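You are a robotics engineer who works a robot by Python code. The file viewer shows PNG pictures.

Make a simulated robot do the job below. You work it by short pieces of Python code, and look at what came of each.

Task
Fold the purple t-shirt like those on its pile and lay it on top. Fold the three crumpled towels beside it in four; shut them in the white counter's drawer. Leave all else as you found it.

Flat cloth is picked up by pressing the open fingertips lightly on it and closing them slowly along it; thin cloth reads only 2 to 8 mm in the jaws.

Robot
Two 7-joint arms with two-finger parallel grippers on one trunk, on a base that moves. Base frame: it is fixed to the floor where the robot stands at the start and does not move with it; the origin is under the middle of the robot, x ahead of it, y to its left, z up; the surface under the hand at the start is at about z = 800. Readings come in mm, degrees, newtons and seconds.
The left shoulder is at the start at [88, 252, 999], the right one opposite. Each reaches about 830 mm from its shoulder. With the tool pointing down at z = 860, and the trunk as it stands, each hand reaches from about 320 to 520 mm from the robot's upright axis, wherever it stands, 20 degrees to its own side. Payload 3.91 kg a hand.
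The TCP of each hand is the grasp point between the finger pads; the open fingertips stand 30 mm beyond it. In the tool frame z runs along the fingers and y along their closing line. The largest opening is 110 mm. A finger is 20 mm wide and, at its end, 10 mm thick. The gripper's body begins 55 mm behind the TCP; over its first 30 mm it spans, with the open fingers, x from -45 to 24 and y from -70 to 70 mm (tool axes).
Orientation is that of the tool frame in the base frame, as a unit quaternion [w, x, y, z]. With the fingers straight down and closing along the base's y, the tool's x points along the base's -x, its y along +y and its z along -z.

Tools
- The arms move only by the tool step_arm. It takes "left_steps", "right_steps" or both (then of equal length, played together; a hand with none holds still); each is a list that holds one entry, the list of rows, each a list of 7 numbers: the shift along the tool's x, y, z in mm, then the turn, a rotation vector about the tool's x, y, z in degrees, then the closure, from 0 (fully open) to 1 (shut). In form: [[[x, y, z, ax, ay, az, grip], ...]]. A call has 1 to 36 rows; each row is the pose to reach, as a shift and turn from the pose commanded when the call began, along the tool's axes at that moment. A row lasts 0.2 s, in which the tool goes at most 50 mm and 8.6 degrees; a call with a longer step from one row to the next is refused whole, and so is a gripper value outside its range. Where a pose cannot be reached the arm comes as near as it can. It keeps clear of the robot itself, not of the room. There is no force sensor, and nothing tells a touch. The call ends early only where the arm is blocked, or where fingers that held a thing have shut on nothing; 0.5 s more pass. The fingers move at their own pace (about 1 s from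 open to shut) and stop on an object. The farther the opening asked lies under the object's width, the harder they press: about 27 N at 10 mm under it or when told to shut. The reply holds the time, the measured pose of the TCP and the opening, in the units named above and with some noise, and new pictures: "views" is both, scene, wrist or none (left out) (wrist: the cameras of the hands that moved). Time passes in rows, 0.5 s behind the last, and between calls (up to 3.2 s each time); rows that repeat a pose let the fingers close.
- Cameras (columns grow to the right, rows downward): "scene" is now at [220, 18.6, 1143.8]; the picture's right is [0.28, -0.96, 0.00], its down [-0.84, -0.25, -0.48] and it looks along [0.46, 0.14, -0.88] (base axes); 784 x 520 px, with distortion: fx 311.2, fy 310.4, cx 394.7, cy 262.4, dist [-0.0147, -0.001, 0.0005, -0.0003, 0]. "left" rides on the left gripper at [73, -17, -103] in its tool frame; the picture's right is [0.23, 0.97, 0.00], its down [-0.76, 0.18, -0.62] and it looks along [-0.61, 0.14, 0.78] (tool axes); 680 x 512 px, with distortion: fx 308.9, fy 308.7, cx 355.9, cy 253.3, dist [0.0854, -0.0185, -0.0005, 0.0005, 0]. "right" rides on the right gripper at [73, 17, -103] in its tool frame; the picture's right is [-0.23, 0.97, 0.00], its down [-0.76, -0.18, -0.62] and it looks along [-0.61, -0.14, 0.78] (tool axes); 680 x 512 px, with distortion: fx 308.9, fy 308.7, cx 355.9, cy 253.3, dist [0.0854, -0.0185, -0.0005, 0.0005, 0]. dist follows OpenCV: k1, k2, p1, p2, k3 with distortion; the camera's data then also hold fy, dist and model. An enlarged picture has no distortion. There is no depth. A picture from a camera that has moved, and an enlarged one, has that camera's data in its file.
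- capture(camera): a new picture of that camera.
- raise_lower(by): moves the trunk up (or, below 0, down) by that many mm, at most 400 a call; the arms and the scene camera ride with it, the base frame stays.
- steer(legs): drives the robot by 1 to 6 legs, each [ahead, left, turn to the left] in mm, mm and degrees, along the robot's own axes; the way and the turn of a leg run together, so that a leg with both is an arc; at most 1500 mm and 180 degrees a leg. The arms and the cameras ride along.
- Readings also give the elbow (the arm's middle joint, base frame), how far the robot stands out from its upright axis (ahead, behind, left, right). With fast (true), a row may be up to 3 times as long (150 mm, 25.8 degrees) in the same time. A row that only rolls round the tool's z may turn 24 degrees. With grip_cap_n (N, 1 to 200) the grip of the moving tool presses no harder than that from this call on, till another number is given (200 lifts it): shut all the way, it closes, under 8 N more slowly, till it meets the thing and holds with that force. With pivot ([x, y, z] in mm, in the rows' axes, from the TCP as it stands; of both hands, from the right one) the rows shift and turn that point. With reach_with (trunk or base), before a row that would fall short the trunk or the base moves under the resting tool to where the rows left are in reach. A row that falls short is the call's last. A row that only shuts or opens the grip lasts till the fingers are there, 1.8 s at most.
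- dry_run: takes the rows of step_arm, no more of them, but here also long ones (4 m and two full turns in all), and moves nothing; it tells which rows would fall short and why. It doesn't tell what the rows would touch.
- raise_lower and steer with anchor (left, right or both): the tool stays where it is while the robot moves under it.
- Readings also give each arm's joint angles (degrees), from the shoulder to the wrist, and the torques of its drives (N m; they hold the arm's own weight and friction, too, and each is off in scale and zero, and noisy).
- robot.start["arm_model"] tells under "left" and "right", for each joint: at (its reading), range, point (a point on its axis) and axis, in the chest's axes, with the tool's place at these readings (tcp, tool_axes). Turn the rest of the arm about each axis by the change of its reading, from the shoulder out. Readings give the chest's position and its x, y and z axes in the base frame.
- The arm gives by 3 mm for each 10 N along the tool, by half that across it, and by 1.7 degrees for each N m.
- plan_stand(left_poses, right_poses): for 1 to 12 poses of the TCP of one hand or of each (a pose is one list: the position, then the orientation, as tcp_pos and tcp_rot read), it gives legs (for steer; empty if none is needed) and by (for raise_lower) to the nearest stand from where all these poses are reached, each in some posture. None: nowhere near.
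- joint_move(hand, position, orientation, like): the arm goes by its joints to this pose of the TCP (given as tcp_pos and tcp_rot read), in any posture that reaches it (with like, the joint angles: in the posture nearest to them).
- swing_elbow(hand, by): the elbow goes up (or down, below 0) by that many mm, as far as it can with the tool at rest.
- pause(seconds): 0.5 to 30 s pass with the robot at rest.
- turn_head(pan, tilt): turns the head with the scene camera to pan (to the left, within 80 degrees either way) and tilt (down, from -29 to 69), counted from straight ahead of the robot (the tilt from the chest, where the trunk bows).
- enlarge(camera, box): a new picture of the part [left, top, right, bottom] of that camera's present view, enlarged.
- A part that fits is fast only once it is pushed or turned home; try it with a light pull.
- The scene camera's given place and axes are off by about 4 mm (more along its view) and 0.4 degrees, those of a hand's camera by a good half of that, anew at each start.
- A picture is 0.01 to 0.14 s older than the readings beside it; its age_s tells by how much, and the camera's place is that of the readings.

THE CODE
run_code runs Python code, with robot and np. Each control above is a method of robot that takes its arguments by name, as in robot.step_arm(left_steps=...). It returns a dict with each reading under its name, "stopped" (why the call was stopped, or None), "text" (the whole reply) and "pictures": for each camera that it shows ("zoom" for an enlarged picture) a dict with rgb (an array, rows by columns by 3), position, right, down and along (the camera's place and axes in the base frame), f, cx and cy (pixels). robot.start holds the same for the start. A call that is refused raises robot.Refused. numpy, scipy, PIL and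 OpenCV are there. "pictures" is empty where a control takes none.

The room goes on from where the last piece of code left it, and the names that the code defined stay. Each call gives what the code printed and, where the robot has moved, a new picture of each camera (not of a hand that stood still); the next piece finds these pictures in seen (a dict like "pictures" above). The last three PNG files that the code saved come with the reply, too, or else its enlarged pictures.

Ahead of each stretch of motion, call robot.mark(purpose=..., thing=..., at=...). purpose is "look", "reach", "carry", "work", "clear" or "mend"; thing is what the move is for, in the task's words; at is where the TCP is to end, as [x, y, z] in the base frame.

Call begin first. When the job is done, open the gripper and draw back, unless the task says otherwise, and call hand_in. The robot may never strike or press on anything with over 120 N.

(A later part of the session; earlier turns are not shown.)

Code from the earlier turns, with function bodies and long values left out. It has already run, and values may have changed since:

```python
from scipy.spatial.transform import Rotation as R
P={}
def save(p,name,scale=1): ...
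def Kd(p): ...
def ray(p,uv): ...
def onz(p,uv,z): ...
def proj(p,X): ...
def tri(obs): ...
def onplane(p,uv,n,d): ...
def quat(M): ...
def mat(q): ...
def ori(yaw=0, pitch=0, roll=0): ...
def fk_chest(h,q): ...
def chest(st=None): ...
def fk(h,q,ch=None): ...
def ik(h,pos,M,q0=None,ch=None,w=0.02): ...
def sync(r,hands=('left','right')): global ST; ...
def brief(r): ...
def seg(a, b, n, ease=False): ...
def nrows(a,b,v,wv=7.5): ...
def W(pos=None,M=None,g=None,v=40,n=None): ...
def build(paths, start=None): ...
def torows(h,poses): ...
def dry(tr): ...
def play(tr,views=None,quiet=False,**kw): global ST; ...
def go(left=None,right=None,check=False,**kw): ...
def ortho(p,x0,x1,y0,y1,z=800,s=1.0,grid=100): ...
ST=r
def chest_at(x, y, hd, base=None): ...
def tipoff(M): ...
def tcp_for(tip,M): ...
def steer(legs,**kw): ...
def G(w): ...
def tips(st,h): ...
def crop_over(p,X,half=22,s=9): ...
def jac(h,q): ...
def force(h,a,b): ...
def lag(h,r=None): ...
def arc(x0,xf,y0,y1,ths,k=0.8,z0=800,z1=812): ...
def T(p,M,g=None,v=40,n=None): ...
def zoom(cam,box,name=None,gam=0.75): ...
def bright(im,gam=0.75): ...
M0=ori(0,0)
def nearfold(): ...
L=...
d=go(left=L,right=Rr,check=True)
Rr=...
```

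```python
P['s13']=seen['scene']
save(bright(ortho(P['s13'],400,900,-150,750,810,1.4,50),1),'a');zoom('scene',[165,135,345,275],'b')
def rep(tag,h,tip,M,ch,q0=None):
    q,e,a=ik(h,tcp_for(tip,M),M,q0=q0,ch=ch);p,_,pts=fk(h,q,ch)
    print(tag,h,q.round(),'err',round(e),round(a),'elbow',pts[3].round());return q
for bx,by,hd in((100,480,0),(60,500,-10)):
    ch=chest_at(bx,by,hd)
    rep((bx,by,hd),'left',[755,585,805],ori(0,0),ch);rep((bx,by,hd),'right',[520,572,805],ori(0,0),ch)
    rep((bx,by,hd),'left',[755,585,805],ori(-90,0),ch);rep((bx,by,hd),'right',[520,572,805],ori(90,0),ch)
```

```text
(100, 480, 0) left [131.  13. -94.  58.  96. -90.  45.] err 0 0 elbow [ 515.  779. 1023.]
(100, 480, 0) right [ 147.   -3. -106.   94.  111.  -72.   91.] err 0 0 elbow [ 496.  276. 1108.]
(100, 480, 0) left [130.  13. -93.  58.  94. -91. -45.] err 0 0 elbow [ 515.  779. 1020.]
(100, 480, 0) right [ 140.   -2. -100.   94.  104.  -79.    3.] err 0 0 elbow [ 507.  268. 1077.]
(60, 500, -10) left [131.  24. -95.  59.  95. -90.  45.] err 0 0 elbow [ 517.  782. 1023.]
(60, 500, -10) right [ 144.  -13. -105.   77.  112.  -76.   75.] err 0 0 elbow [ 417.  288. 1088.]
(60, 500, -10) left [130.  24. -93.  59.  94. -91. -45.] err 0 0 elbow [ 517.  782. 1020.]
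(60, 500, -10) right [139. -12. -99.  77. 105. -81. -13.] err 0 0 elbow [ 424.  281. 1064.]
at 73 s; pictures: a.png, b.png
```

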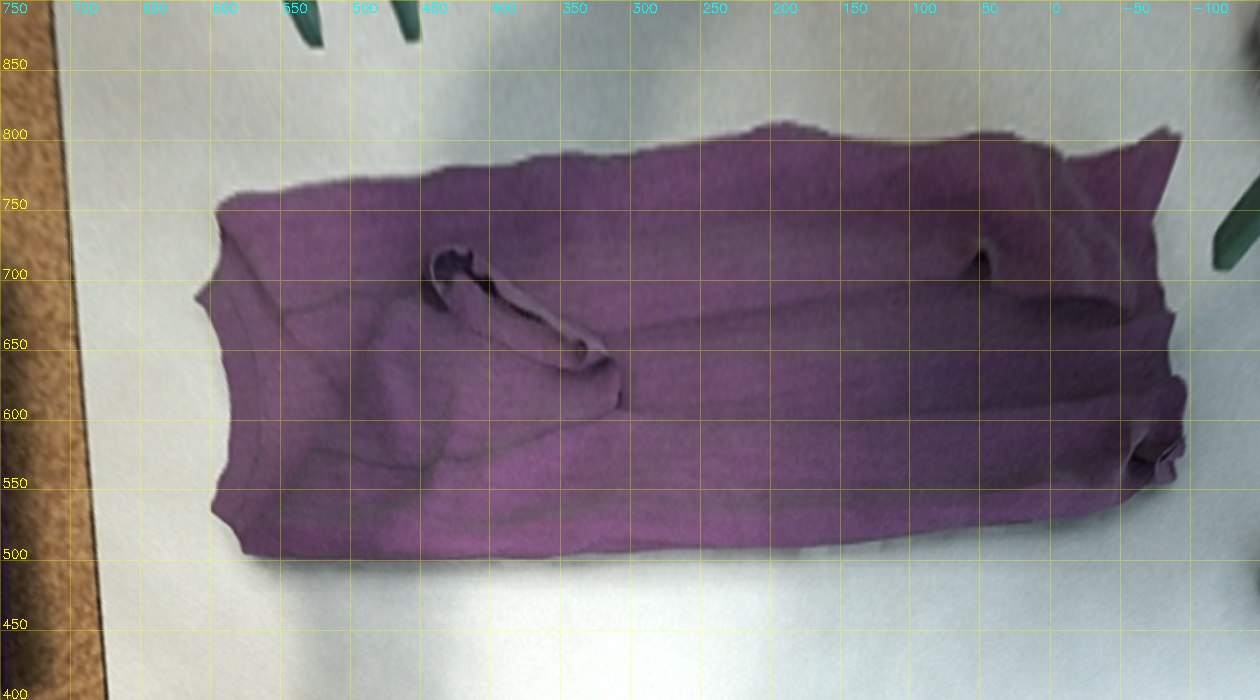

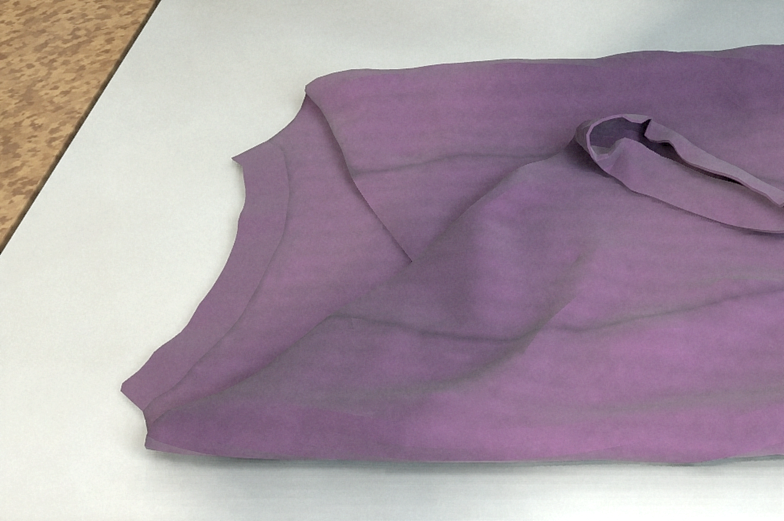

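```python
def basepose(st=None):
    st=st or ST;c,C=chest(st);hd=np.degrees(np.arctan2(-C[0,1],C[1,1]));b=st['robot x, y, heading']
    return np.array([b[0],b[1],b[2]])
def shiftW(ws,plan):
    # world waypoints meant for base 'plan' -> same relative poses at the present base
    b=basepose();Rz=R.from_euler('z',b[2]-plan[2],degrees=True).as_matrix();out=[]
    for w in ws:
        w=dict(w)
        if w['pos'] is not None: w['pos']=Rz@(np.array(w['pos'],float)-[plan[0],plan[1],0])+[b[0],b[1],0]
        if w['M'] is not None: w['M']=Rz@w['M']
        out.append(w)
    return out
for bx in (110,150):
  for pn,pf in ((20,10),(10,10),(25,15)):
    b0=(bx,75,2);b1=(bx-12,475,2)
    L=shiftW([T([570,-60,860],ori(3,pn)),T([570,-60,800],ori(3,pn)),T([535,80,1000],ori(3,pn,0))],b0)+shiftW([T([520,480,1000],ori(3,pn,0)),T([518,575,825],ori(3,pn,-25))],b1)
    Rr=shiftW([T([768,-50,860],ori(3,pf)),T([768,-50,800],ori(3,pf)),T([775,90,1000],ori(3,pf+10,0))],b0)+shiftW([T([760,490,1000],ori(3,pf+10,0)),T([755,585,825],ori(3,pf+20,-25))],b1)
    print(bx,pn,pf);go(left=L,right=Rr,check=True)
```

```text
110 20 10
27 rows; dry: left hand would fall short: row 21 (row 21: the arm would meet the robot's body; short by 4.0 mm and 0.0 degrees; another posture of the arm reaches the last pose; with reach_with the robot looks for a place from which the rows are in reach)
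right hand would fall short: row 25, 26, 27 (row 25: the arm would meet the robot's body; short by 35.0 mm and 4.0 degrees; no clear posture reaches the last pose from here; it does with the base 71.0 mm ahead and 71.0 to the left; it does with the tool turned by [26.0, 1.0, 15.0] degrees about the base axes; with reach_with the robot looks for a place from which the rows are in reach)
110 10 10
27 rows; dry: right hand would fall short: row 25, 26, 27 (row 25: the arm would meet the robot's body; short by 35.0 mm and 4.0 degrees; no clear posture reaches the last pose from here; it does with the base 71.0 mm ahead and 71.0 to the left; it does with the tool turned by [26.0, 1.0, 15.0] degrees about the base axes; with reach_with the robot looks for a place from which the rows are in reach)
110 25 15
27 rows; dry: left hand would fall short: row 20, 21 (row 20: the arm would meet the robot's body; short by 12.0 mm and 0.0 degrees; another posture of the arm reaches the last pose; with reach_with the robot looks for a place from which the rows are in reach)
right hand would fall short: row 25, 26, 27 (row 25: the arm would meet the robot's body; short by 12.0 mm and 1.0 degrees; no clear posture reaches the last pose from here; it does with the base 71.0 mm ahead and 71.0 to the left; it does with the tool turned by [6.0, -9.0, 10.0] degrees about the base axes; with reach_with the robot looks for a place from which the rows are in reach)
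150 20 10
28 rows; dry: left hand would fall short: row 21, 22, 23, 28 (row 21: the arm would meet the robot's body; short by 38.0 mm and 0.0 degrees; the last pose is in reach with the trunk moved by 50.0 mm; with reach_with the robot looks for a place from which the rows are in reach)
right hand would fall short: row 27, 28 (row 27: the arm would meet the robot's body; short by 35.0 mm and 4.0 degrees; no clear posture reaches the last pose from here; it does with the base 71.0 mm ahead and 71.0 to the left; it does with the tool turned by [13.0, 0.0, 7.0] degrees about the base axes; with reach_with the robot looks for a place from which the rows are in reach)
150 10 10
27 rows; dry: left hand would fall short: row 20, 21 (row 20: the arm would meet the robot's body; short by 15.0 mm and 0.0 degrees; another posture of the arm reaches the last pose; with reach_with the robot looks for a place from which the rows are in reach)
right hand would fall short: row 26, 27 (row 26: the arm would meet the robot's body; short by 35.0 mm and 4.0 degrees; no clear posture reaches the last pose from here; it does with the base 71.0 mm ahead and 71.0 to the left; it does with the tool turned by [13.0, 0.0, 7.0] degrees about the base axes; with reach_with the robot looks for a place from which the rows are in reach)
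150 25 15
28 rows; dry: left hand would fall short: row 20, 21, 22, 23, 27, 28 (row 20: the arm would meet the robot's body; short by 10.0 mm and 0.0 degrees; the last pose is in reach with the trunk moved by 100.0 mm; with reach_with the robot looks for a place from which the rows are in reach)
right hand would fall short: row 27, 28 (row 27: the arm would meet the robot's body; short by 20.0 mm and 3.0 degrees; no clear posture reaches the last pose from here; it does with the base 71.0 mm ahead and 71.0 to the left; it does with the tool turned by [12.0, 0.0, 9.0] degrees about the base axes; with reach_with the robot looks for a place from which the rows are in reach)
at 73 s; pictures: scene
```

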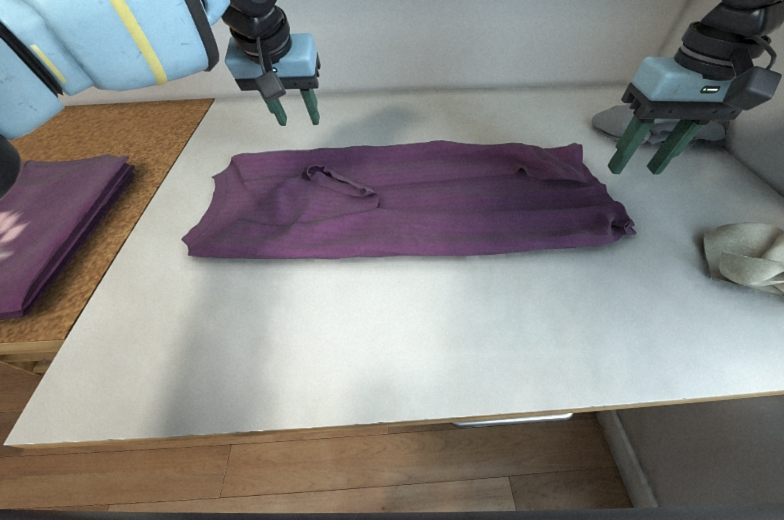

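```python
b0=(122,62,3)
MN=ori(3,12);MF=ori(3,12)
L=shiftW([T([568,-62,880],MN,G(56),v=45)],b0);Rr=shiftW([T([762,-50,880],MF,G(52),v=45)],b0)
rest=lambda: (shiftW([T([568,-62,800],MN),T([535,150,1015],MN),T([535,-60,1015],MN),T([535,105,830],ori(3,12,-20))],b0),shiftW([T([762,-50,800],MF),T([770,160,1015],ori(3,22)),T([770,-50,1015],ori(3,22)),T([770,118,830],ori(3,28,-20))],b0))
l2,r2=rest();d=go(left=L+l2,right=Rr+r2,check=True)
def legto(x,y,hd):
    b=basepose();dx=np.array([x-b[0],y-b[1]]);a=np.radians(b[2]+(hd-b[2])/2)
    return [float(dx[0]*np.cos(a)+dx[1]*np.sin(a)),float(-dx[0]*np.sin(a)+dx[1]*np.cos(a)),float(hd-b[2])]
if 'every row' in d['text']:
    robot.mark(purpose='reach',thing='purple t-shirt, hem corners',at=[568,-62,830])
    r=go(left=L,right=Rr)
    print(r['stands out'],legto(*b0))
```

```text
33 rows; dry: left hand would fall short: row 20, 21, 22, 23, 24, 25, 26 (row 20: the arm would meet the robot's body; short by 10.0 mm and 0.0 degrees; another posture of the arm reaches the last pose; with reach_with the robot looks for a place from which the rows are in reach)
right hand would fall short: row 20, 33 (row 20: the arm would meet the robot's body; short by 13.0 mm and 0.0 degrees; another posture of the arm reaches the last pose; with reach_with the robot looks for a place from which the rows are in reach)
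at 73 s; pictures: scene
```

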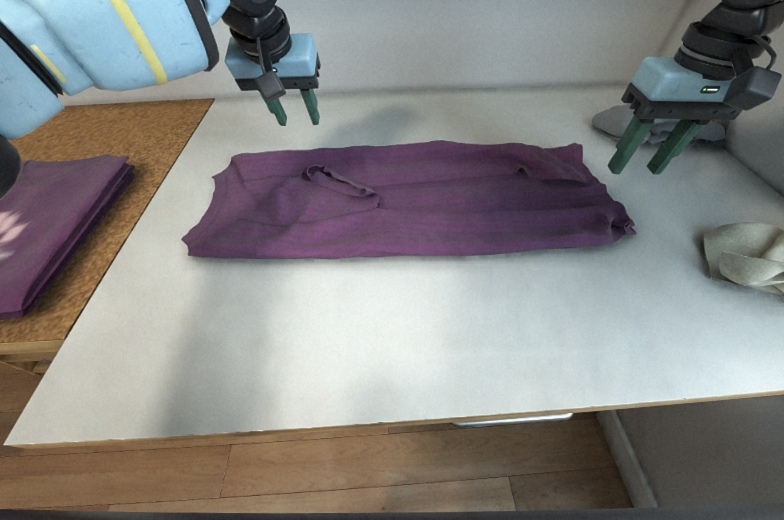

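```python
def trial(bx,pn,pf,pf2,h,xn=535,yend=105,roll=-20):
    b0=(bx,62,3)
    L=shiftW([T([568,-62,880],ori(3,pn),G(56),v=45),T([568,-62,800],ori(3,pn)),T([xn,140,h],ori(3,0)),T([xn+10,-60,h],ori(3,0)),T([xn,yend,830],ori(3,5,roll))],b0)
    Rr=shiftW([T([762,-50,880],ori(3,pf),G(52),v=45),T([762,-50,800],ori(3,pf)),T([770,150,h],ori(3,pf2)),T([780,-50,h],ori(3,pf2)),T([770,yend+13,830],ori(3,pf2+5,roll))],b0)
    print(bx,pn,pf,pf2,h,yend,roll);return go(left=L,right=Rr,check=True)
for a in ((100,10,15,20,1000,535,60),(120,10,12,15,1000,535,60),(85,10,18,22,1000,535,60),(100,10,15,20,1000,535,80,-15)):
    trial(*a)
```

```text
100 10 15 20 1000 60 -20
32 rows; dry: left hand would fall short: row 26 (row 26: the arm would meet the robot's body; short by 14.0 mm and 0.0 degrees; another posture of the arm reaches the last pose; with reach_with the robot looks for a place from which the rows are in reach)
right hand would fall short: row 20 (row 20: the arm would meet the robot's body; short by 27.0 mm and 0.0 degrees; another posture of the arm reaches the last pose; with reach_with the robot looks for a place from which the rows are in reach)
120 10 12 15 1000 60 -20
32 rows; dry: left hand would fall short: row 26 (row 26: the arm would meet the robot's body; short by 11.0 mm and 0.0 degrees; another posture of the arm reaches the last pose; with reach_with the robot looks for a place from which the rows are in reach)
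right hand would fall short: row 20 (row 20: the arm would meet the robot's body; short by 28.0 mm and 0.0 degrees; another posture of the arm reaches the last pose; with reach_with the robot looks for a place from which the rows are in reach)
85 10 18 22 1000 60 -20
31 rows; dry: left hand would fall short: row 9, 25 (row 9: the arm would meet the robot's body; short by 15.0 mm and 0.0 degrees; another posture of the arm reaches the last pose; with reach_with the robot looks for a place from which the rows are in reach)
right hand would fall short: row 19, 20 (row 19: the arm would meet the robot's body; short by 35.0 mm and 0.0 degrees; another posture of the arm reaches the last pose; with reach_with the robot looks for a place from which the rows are in reach)
100 10 15 20 1000 80 -15
32 rows; dry: left hand would fall short: row 26 (row 26: the arm would meet the robot's body; short by 14.0 mm and 0.0 degrees; another posture of the arm reaches the last pose; with reach_with the robot looks for a place from which the rows are in reach)
right hand would fall short: row 20 (row 20: the arm would meet the robot's body; short by 27.0 mm and 0.0 degrees; another posture of the arm reaches the last pose; with reach_with the robot looks for a place from which the rows are in reach)
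at 73 s; pictures: scene
```

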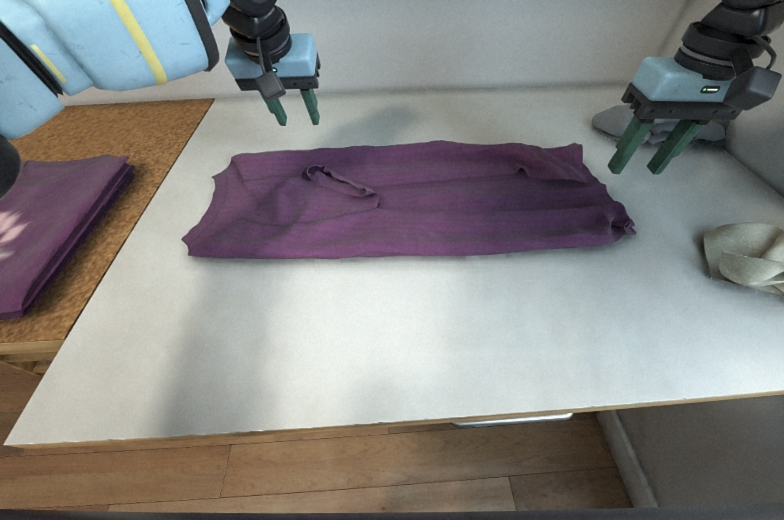

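```python
def trial(bx,pn,pf,pf2,h,rn,rf,ytop,ylow,yend,rne,rfe):
    b0=(bx,62,3);xn=535
    L=shiftW([T([568,-62,880],ori(3,pn),G(56),v=45),T([568,-62,800],ori(3,pn)),T([xn,ytop,h],ori(3,5,rn)),T([xn+10,ylow,h],ori(3,5,rn)),T([xn,yend,830],ori(3,10,rne))],b0)
    Rr=shiftW([T([762,-50,880],ori(3,pf),G(52),v=45),T([762,-50,800],ori(3,pf)),T([770,ytop+12,h],ori(3,pf2,rf)),T([780,ylow+12,h],ori(3,pf2,rf)),T([770,yend+13,830],ori(3,pf2,rfe))],b0)
    print(bx,pn,pf,pf2,h,rn,rf,ytop,ylow,yend);return go(left=L,right=Rr,check=True)
for a in ((110,10,12,18,1000,-18,12,130,-60,90,-30,-10),(110,10,12,18,1000,-20,18,140,-70,100,-30,-5),(110,10,12,18,1000,-20,5,110,-70,70,-30,-15)):
    trial(*a)
```

```text
110 10 12 18 1000 -18 12 130 -60 90
31 rows; dry: every row is in reach
110 10 12 18 1000 -20 18 140 -70 100
33 rows; dry: every row is in reach
110 10 12 18 1000 -20 5 110 -70 70
30 rows; dry: every row is in reach
at 73 s; pictures: scene
```

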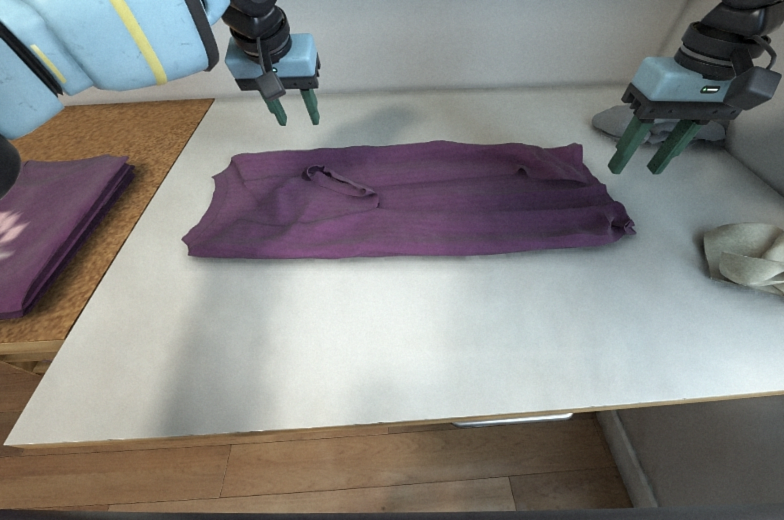

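```python
b0=(110,62,3);MN=ori(3,10);MF=ori(3,12)
L=shiftW([T([568,-62,880],MN,G(56),v=45)],b0);Rr=shiftW([T([762,-50,880],MF,G(52),v=45)],b0)
robot.mark(purpose='reach',thing='purple t-shirt, hem corners',at=[568,-62,830])
r=go(left=L,right=Rr);print(r['stands out'],legto(*b0))
if not r['stopped'] and r['right_elbow'][1]-210>-320:
    r=steer([legto(*b0)])
```

```text
t 75.9 stopped: None base [-2.0, 271.8, 0.9] chest [66.0, 272.8, 1013.5]
  left [455.7, 132.0, 911.7] w 56.8 q [133.6, -11.3, -81.3, 79.4, 86.1, -98.6, 90.1] el [395.9, 435.0, 1051.1] tq [16.79, 1.94, 8.54, -0.54, -0.13, 0.1, -0.04]
  right [649.6, 136.1, 911.2] w 50.9 q [147.5, 22.6, -109.7, 74.7, 103.4, -77.4, 49.2] el [386.1, -76.0, 1110.9] tq [22.49, 1.88, 7.97, -4.03, -0.23, -0.45, -0.04]
[690.0, 320.0, 320.0, 430.0] [104.79620289219262, -213.48956850248774, 2.1]
t 78.5 stopped: None base [104.8, 63.0, 2.8] chest [176.2, 67.3, 1013.5]
  left [570.7, -59.5, 912.2] w 56.8 q [133.6, -11.3, -81.3, 79.3, 86.1, -98.6, 90.0] el [501.1, 241.0, 1051.0] tq [16.05, 2.32, 8.75, -0.67, -0.29, 0.15, 0.0]
  right [764.0, -48.9, 912.3] w 50.9 q [147.6, 22.7, -109.7, 74.8, 103.4, -77.4, 49.2] el [509.1, -271.0, 1110.9] tq [22.13, 1.42, 7.72, -4.17, -0.38, -0.43, 0.01]
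at 78 s; pictures: scene, right, left
```

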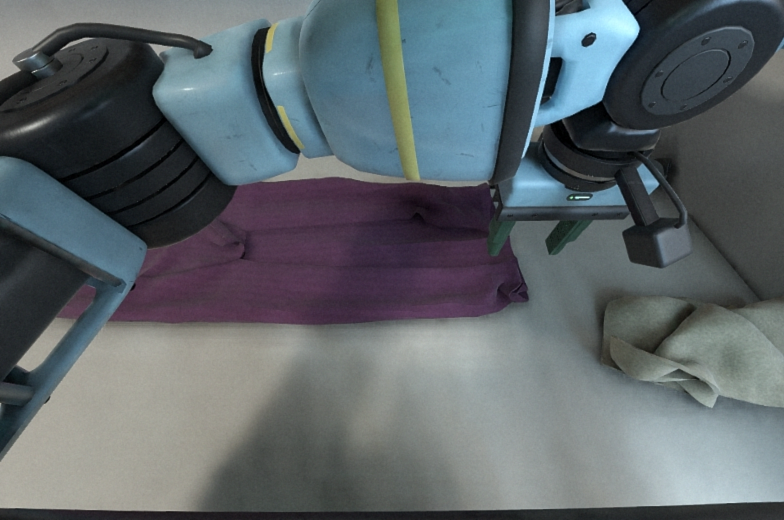

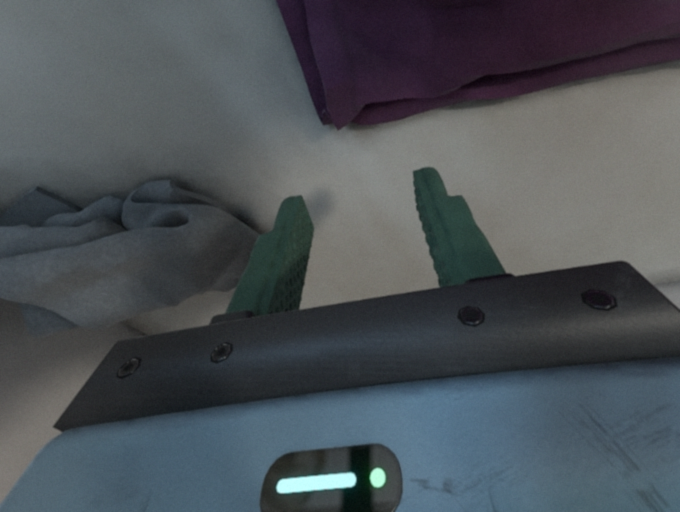

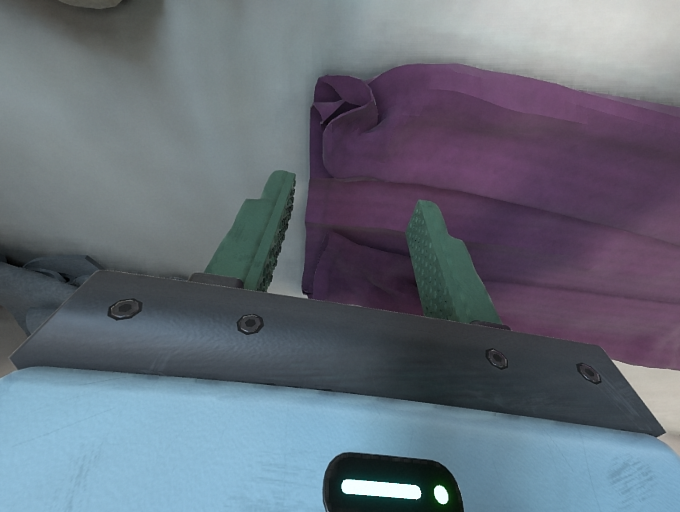

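```python
P['l14']=seen['left'];P['r14']=seen['right']
save(bright(np.hstack([ortho(P['l14'],480,820,-160,120,812,2.6,20),ortho(P['r14'],560,900,-160,120,810,2.6,20)]),0.8),'a')
```

```text
at 78 s; pictures: a.png
```

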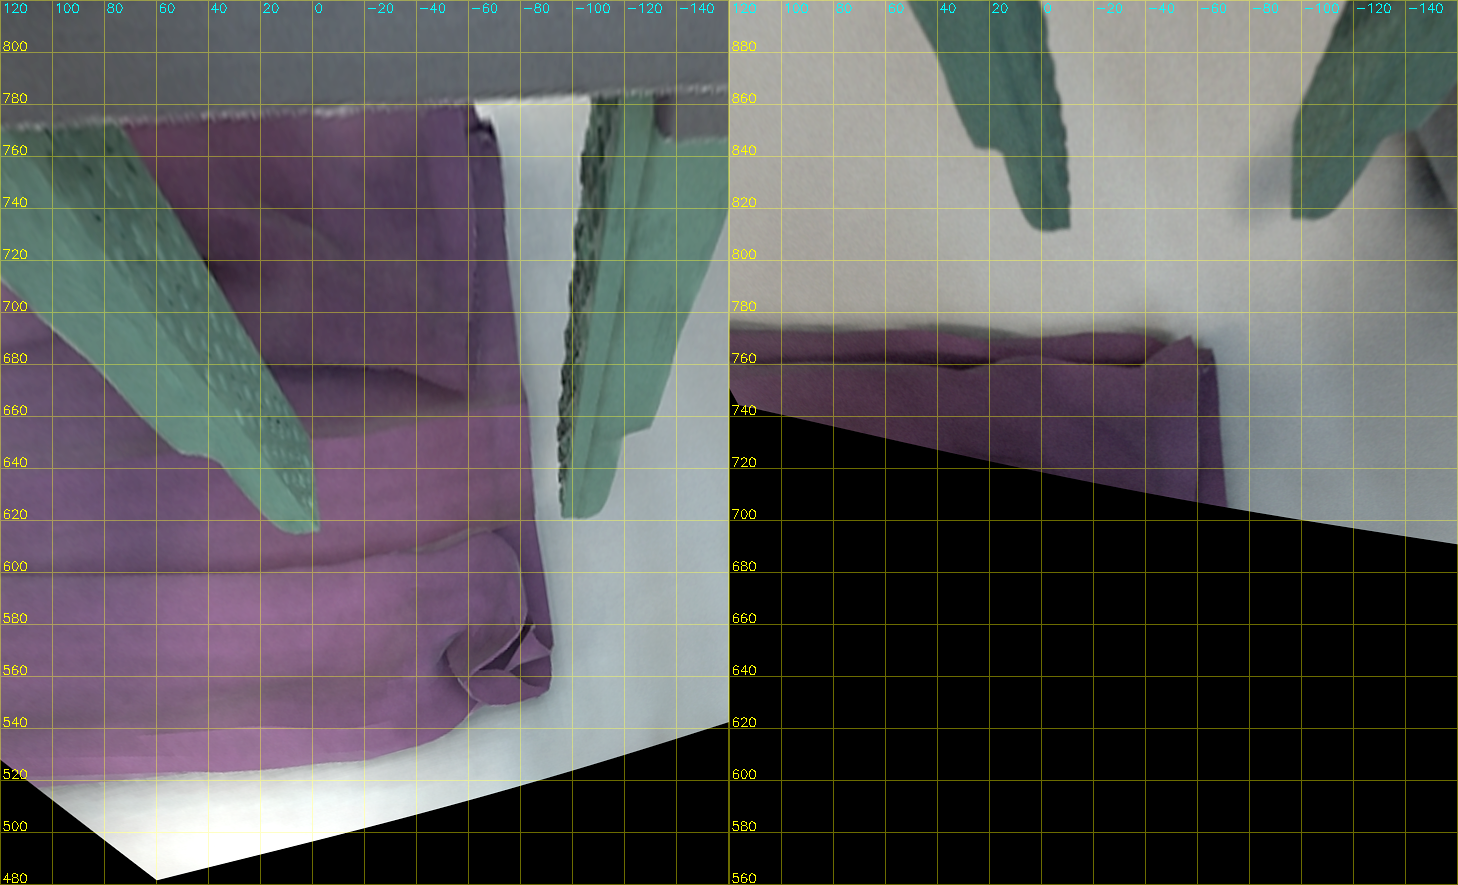

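```python
robot.mark(purpose='work',thing='purple t-shirt, fold in half',at=[520,580,860])
MN=ori(3,10,4);MF=ori(3,12,4)
L=[T([566,-69,835],MN,G(57),v=30),T([566,-69,798.5],MN,v=15)];Rr=[T([753,-50,835],MF,G(51),v=30),T([753,-50,799],MF,v=15)]
d=go(left=L,right=Rr,check=True)
if 'every row' in d['text']:
    r=go(left=L,right=Rr,views='wrist');print(lag('left'),lag('right'))
```

```text
5 rows; dry: left hand would fall short: row 1, 2, 3, 4, 5 (row 1: the arm would meet the robot's body; short by 18.0 mm and 2.0 degrees; the last pose is in reach with the trunk moved by 50.0 mm; with reach_with the robot looks for a place from which the rows are in reach)
at 78 s; pictures: scene
```

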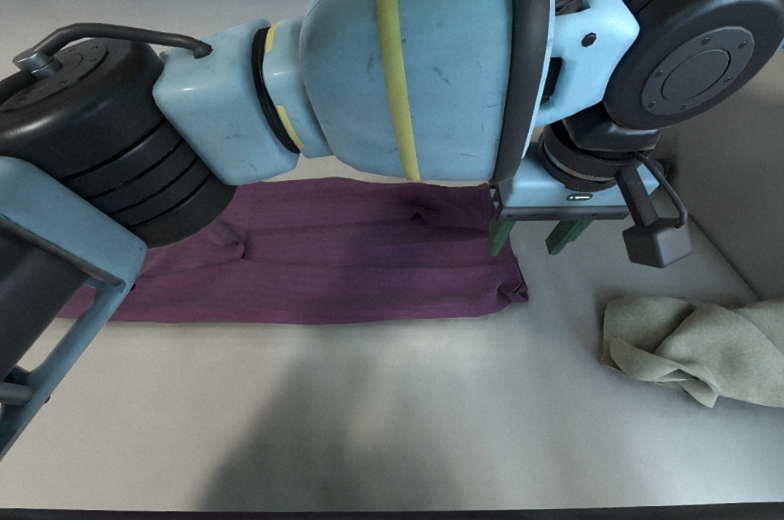

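```python
for pn,rn,pf in((2,3,12),(0,0,12),(5,0,10),(10,0,12),(-3,3,8),(10,-3,12)):
    MN=ori(3,pn,rn);MF=ori(3,pf,4)
    L=[T([566,-69,835],MN,G(57),v=30),T([566,-69,798.5],MN,v=15)];Rr=[T([753,-50,835],MF,G(51),v=30),T([753,-50,799],MF,v=15)]
    print(pn,rn,pf);d=go(left=L,right=Rr,check=True)
```

```text
2 3 12
5 rows; dry: left hand would fall short: row 1, 2, 3, 4, 5 (row 1: the arm would meet the robot's body; short by 17.0 mm and 3.0 degrees; the last pose is in reach with the trunk moved by 50.0 mm; with reach_with the robot looks for a place from which the rows are in reach)
0 0 12
5 rows; dry: every row is in reach
5 0 10
5 rows; dry: every row is in reach
10 0 12
5 rows; dry: every row is in reach
-3 3 8
5 rows; dry: left hand would fall short: row 1, 2, 3, 4, 5 (row 1: the arm would meet the robot's body; short by 13.0 mm and 3.0 degrees; the last pose is in reach with the trunk moved by 50.0 mm; with reach_with the robot looks for a place from which the rows are in reach)
10 -3 12
5 rows; dry: every row is in reach
at 78 s; pictures: scene
```

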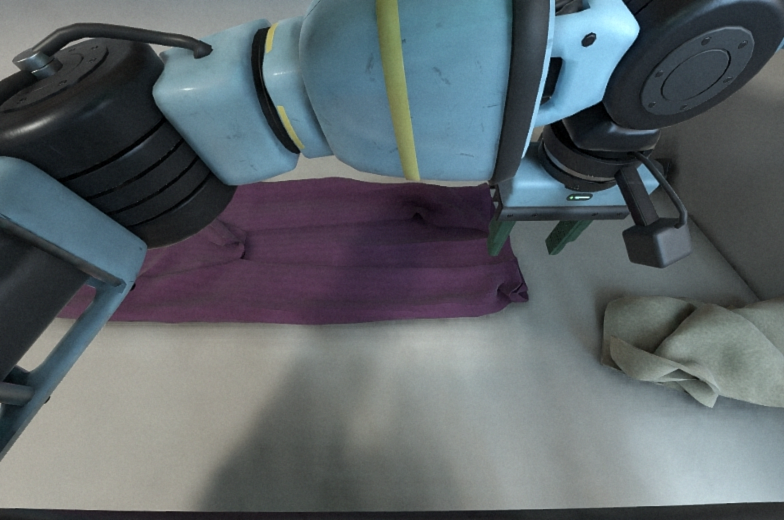

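```python
MN=ori(3,8,0);MF=ori(3,12,4)
L=[T([566,-69,835],MN,G(57),v=30),T([566,-69,797],MN,v=15)];Rr=[T([753,-50,835],MF,G(51),v=30),T([753,-50,799],MF,v=15)]
d=go(left=L,right=Rr,check=True)
if 'every row' in d['text']:
    r=go(left=L,right=Rr,views='wrist');print(lag('left'),lag('right'))
```

```text
5 rows; dry: every row is in reach
t 79.8 stopped: None base [104.9, 62.7, 2.8] chest [175.9, 66.6, 1013.1]
  left [572.3, -69.3, 831.9] w 56.6 q [125.5, -12.5, -86.7, 78.1, 80.9, -93.7, 90.3] el [503.1, 232.8, 1003.0] tq [12.85, -0.47, 5.1, -0.07, 0.45, 0.21, 0.02]
  right [757.4, -52.4, 832.6] w 50.9 q [141.0, 26.3, -111.7, 80.7, 99.1, -67.3, 51.8] el [513.9, -292.0, 1072.9] tq [18.59, 0.89, 6.8, -2.33, -0.08, -0.59, -0.04]
(array([ 0.6, -0.6,  3.8]), array([ 0.5, -0.4,  0.1])) (array([ 0.7, -0.5,  2.2]), array([-0. , -0.1, -0.1]))
at 80 s; pictures: scene, right, left
```

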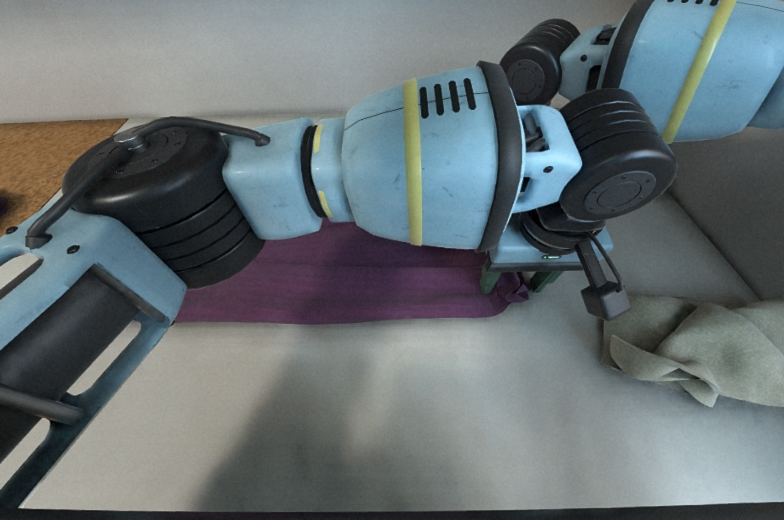

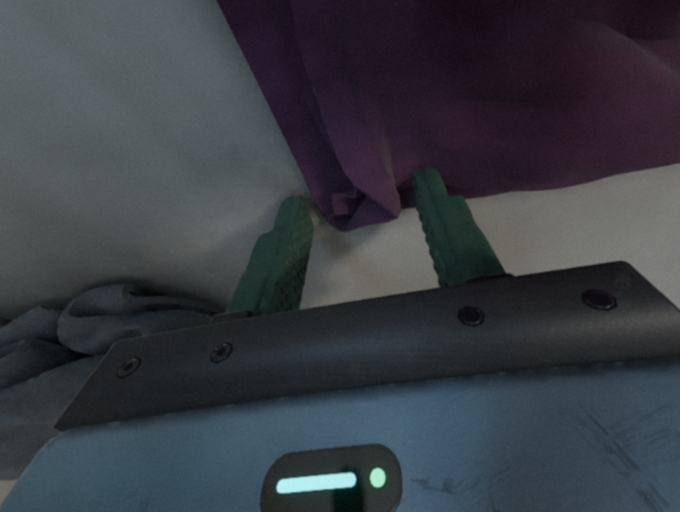

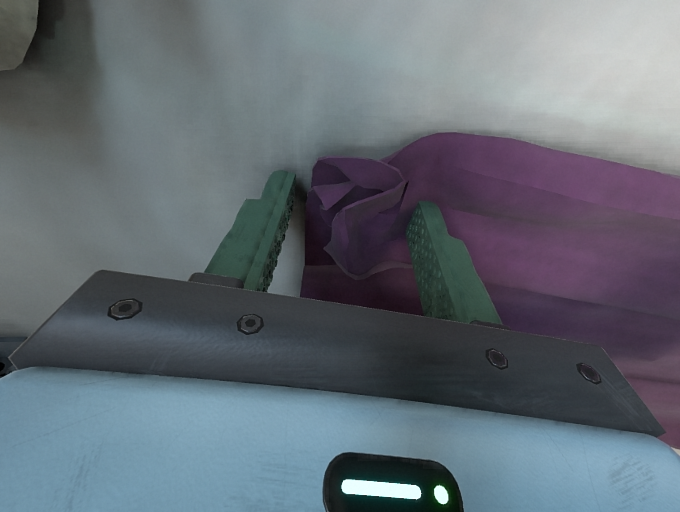

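```python
r=go(left=[T([566,-58,797],MN,1.0,n=7),W(n=2)],right=[T([753,-40,798],ori(3,12,2),1.0,n=7),W(n=2)])
L=[T([556,-30,840],ori(3,7,-3),v=30),T([540,45,920],ori(3,6,-11),v=38),T([531,130,1000],ori(3,5,-18),v=38)]
Rr=[T([756,-14,840],ori(3,13,4),v=30),T([757,60,920],ori(3,16,8)),T([754,144,1000],ori(3,18,12))]
d=go(left=L,right=Rr,check=True)
if 'every row' in d['text'] and r['left_width']>2 and r['right_width']>2:
    r=go(left=L,right=Rr,views='both')
```

```text
t 81.9 stopped: None base [104.9, 62.7, 2.8] chest [175.6, 66.5, 1013.0]
  left [571.5, -59.4, 832.0] w 4.9 q [126.0, -10.4, -87.1, 80.5, 81.9, -92.8, 90.7] el [506.1, 245.0, 1004.9] tq [12.63, 0.5, 5.84, -0.5, 0.13, -0.1, -0.03]
  right [756.6, -42.1, 834.7] w 6.4 q [141.2, 24.0, -111.8, 79.6, 98.7, -68.8, 53.2] el [518.1, -278.9, 1074.9] tq [16.88, 0.36, 5.03, -2.88, -0.26, -0.39, -0.06]
9 rows; dry: every row is in reach
t 84.2 stopped: None base [104.9, 62.7, 2.8] chest [177.0, 66.4, 1013.4]
  left [539.3, 139.6, 1029.1] w 4.7 q [132.9, 27.0, -60.1, 110.2, 104.4, -100.1, 87.5] el [478.0, 462.1, 1054.8] tq [15.44, -0.09, 7.73, -1.44, 0.16, 0.57, -0.05]
  right [754.5, 136.8, 1031.3] w 6.2 q [151.2, -0.7, -97.6, 51.0, 108.3, -79.7, 50.1] el [505.0, -135.9, 1141.9] tq [22.01, 5.43, 6.01, -4.53, -0.71, 0.18, 0.04]
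at 84 s; pictures: scene, right, left
```

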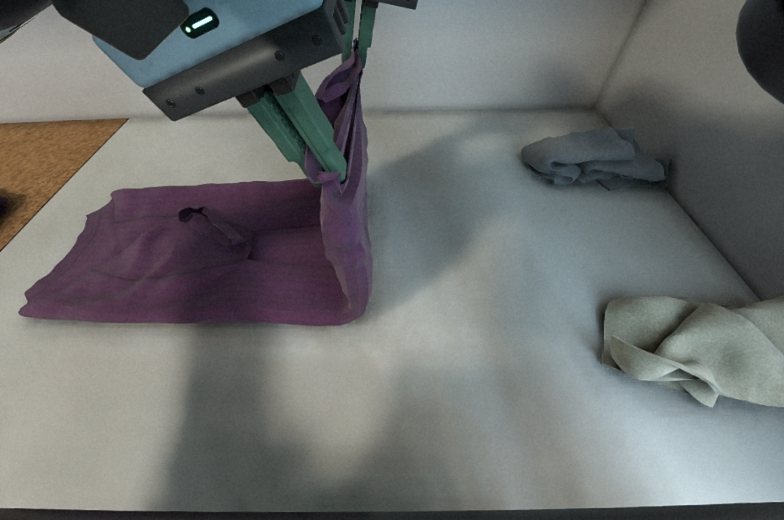

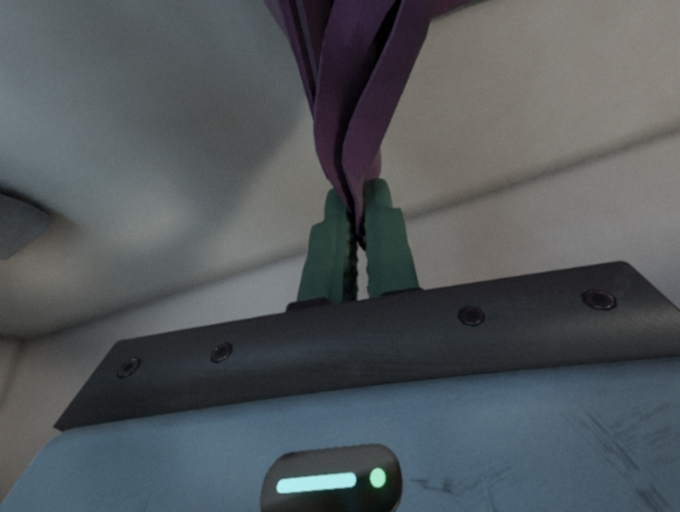

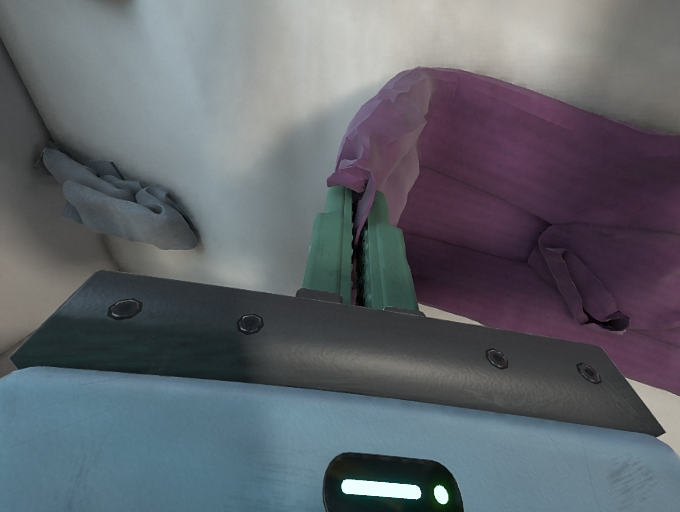

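```python
r=steer([[0,255,0]])
r=steer([[0,165,0]],anchor='both');P['s15']=r['pictures']['scene']
save(bright(ortho(P['s15'],400,900,50,750,810,1.4,50),1),'a')
```

```text
t 87.8 stopped: None base [94.1, 320.0, 2.9] chest [164.2, 321.2, 1013.4]
  left [527.1, 393.1, 1028.6] w 4.7 q [132.9, 26.9, -60.2, 110.2, 104.3, -100.1, 87.5] el [467.1, 714.0, 1055.2] tq [15.2, -0.45, 7.9, -1.39, 0.34, 0.51, -0.04]
  right [742.8, 389.9, 1030.9] w 6.2 q [151.2, -0.7, -97.6, 50.9, 108.3, -79.7, 50.0] el [492.1, 116.8, 1142.0] tq [22.08, 5.15, 6.11, -5.07, -0.65, 0.13, -0.06]
t 91.9 stopped: None base [82.4, 481.3, 2.8] chest [156.6, 484.9, 1013.1]
  left [527.3, 392.2, 1028.7] w 4.7 q [138.1, 1.0, -67.1, 89.9, 96.8, -95.1, 91.8] el [485.1, 731.0, 1084.1] tq [15.78, 0.9, 8.76, -1.14, 0.26, 0.47, -0.06]
  right [742.4, 388.8, 1030.9] w 6.2 q [152.4, 24.7, -98.1, 71.5, 107.4, -79.9, 45.0] el [473.0, 136.0, 1138.9] tq [21.24, 0.82, 7.93, -4.31, -0.54, 0.13, -0.07]
at 92 s; pictures: scene, right, left, a.png
```

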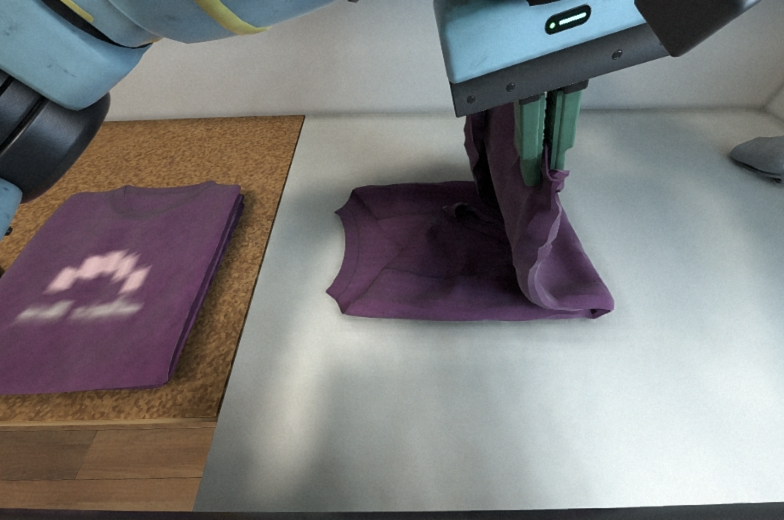

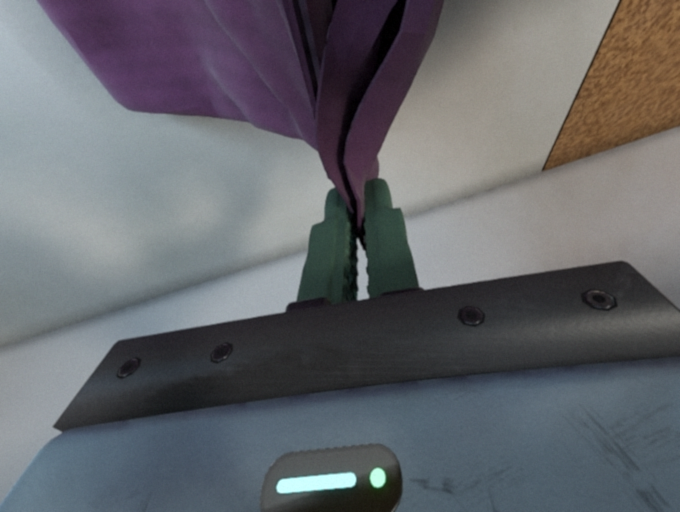

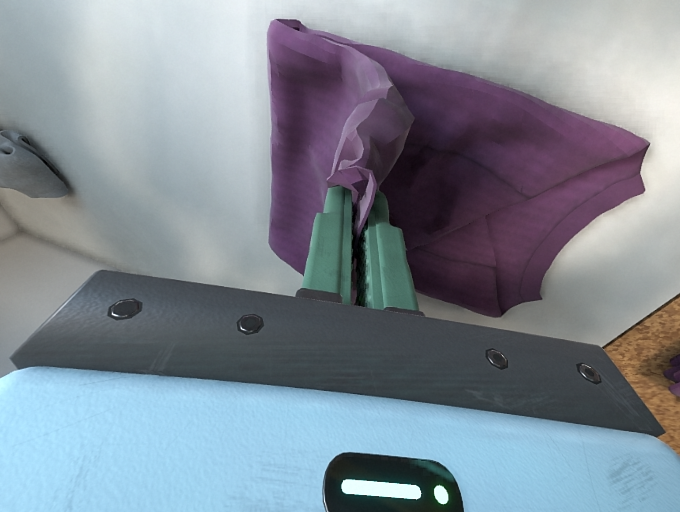

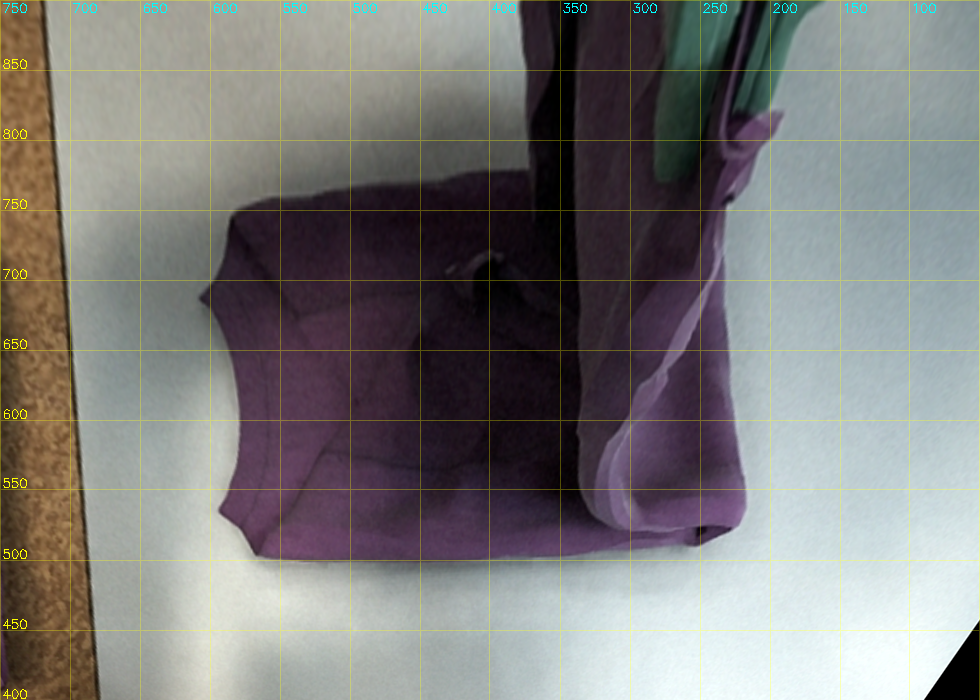

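```python
L=[T([524,462,940],ori(3,7,-23),v=30),T([521,515,878],ori(3,9,-27),v=28),T([520,552,824],ori(3,10,-30),v=22)]
Rr=[T([742,468,940],ori(3,18,3)),T([741,526,878],ori(3,20,-4)),T([740,564,824],ori(3,20,-10))]
d=go(left=L,right=Rr,check=True)
if 'every row' in d['text']:
    r=go(left=L,right=Rr,views='both')
    save(bright(ortho(r['pictures']['scene'],400,900,150,750,815,1.4,50),1),'a')
```

```text
11 rows; dry: every row is in reach
t 96.1 stopped: None base [82.4, 481.4, 2.8] chest [156.4, 484.9, 1013.6]
  left [525.1, 567.3, 851.7] w 4.7 q [108.7, 41.1, -68.7, 127.0, 80.2, -74.8, 80.8] el [411.9, 947.0, 933.9] tq [13.93, 0.31, 7.84, 0.47, 0.12, 0.52, 0.03]
  right [738.1, 568.9, 855.6] w 6.2 q [130.8, -10.8, -93.9, 48.4, 74.7, -87.9, 61.0] el [500.2, 341.0, 1029.0] tq [22.67, 3.12, 5.95, -1.87, -0.66, -0.24, -0.02]
at 96 s; pictures: scene, right, left, a.png
```

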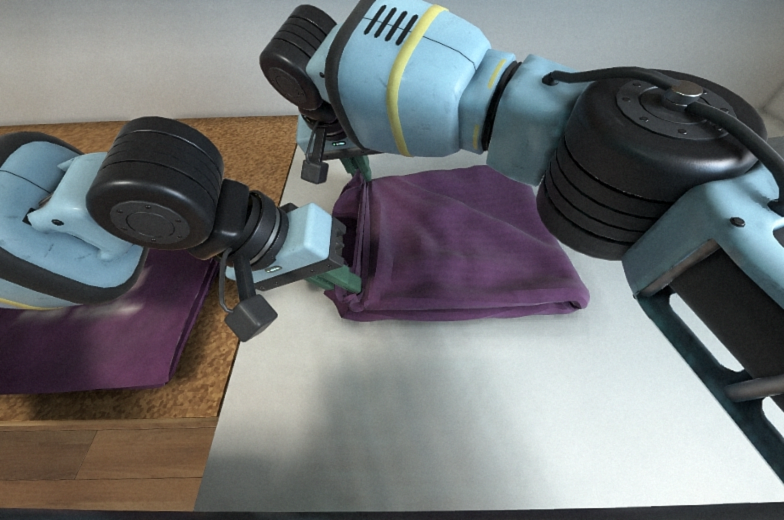

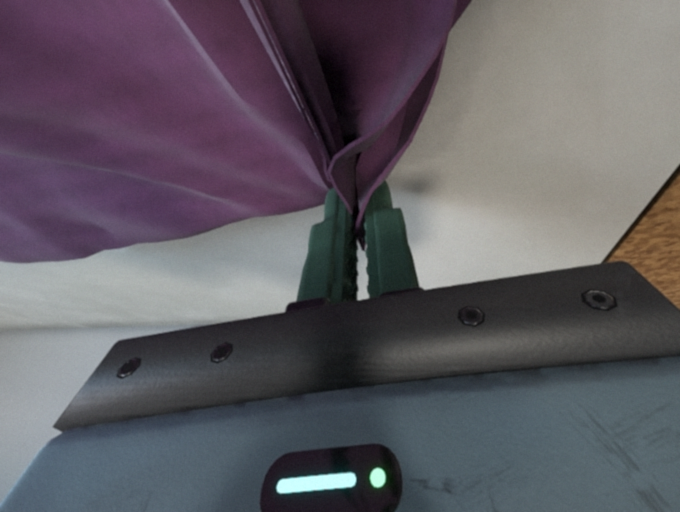

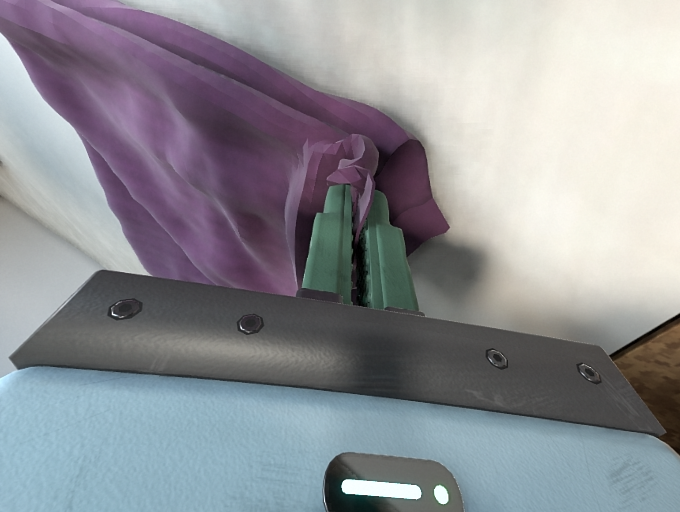

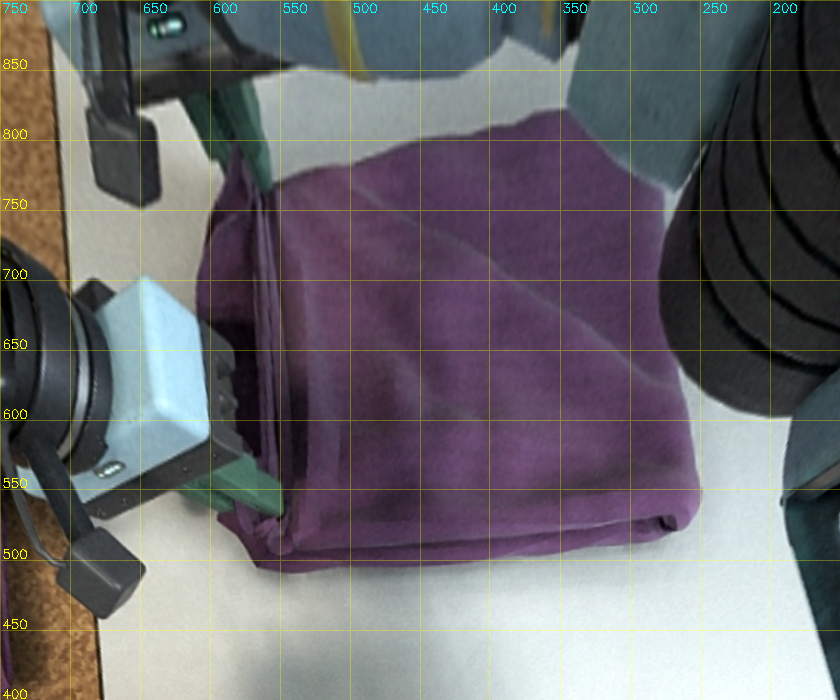

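```python
robot.mark(purpose='clear',thing='purple t-shirt',at=[520,600,930])
L=[T([520,560,826],ori(3,10,-30),G(22),n=3),T([520,592,836],ori(3,10,-24),G(30),v=20),T([520,600,900],ori(3,5,-10),G(50),v=40)]
Rr=[T([740,570,826],ori(3,20,-10),G(22),n=3),T([740,600,836],ori(3,20,-2),G(30),v=20),T([745,560,905],ori(3,18,5),G(50),v=40)]
d=go(left=L,right=Rr,check=True)
if 'every row' in d['text']:
    r=go(left=L,right=Rr,views='both')
    save(bright(ortho(r['pictures']['scene'],400,900,150,750,815,1.4,50),1),'a')
```

```text
8 rows; dry: every row is in reach
t 98.2 stopped: None base [82.4, 481.3, 2.8] chest [156.5, 485.2, 1013.5]
  left [527.0, 605.8, 930.2] w 49.7 q [125.8, 35.2, -68.8, 118.4, 96.5, -98.2, 83.7] el [440.1, 920.1, 1014.0] tq [14.95, 0.41, 8.19, -1.22, -0.22, 0.25, 0.03]
  right [745.1, 558.2, 936.5] w 50.2 q [132.7, -2.7, -78.9, 53.7, 77.2, -88.4, 54.6] el [509.9, 294.9, 1048.1] tq [22.44, 2.12, 6.5, -1.31, -0.45, -0.27, -0.01]
at 98 s; pictures: scene, right, left, a.png
```

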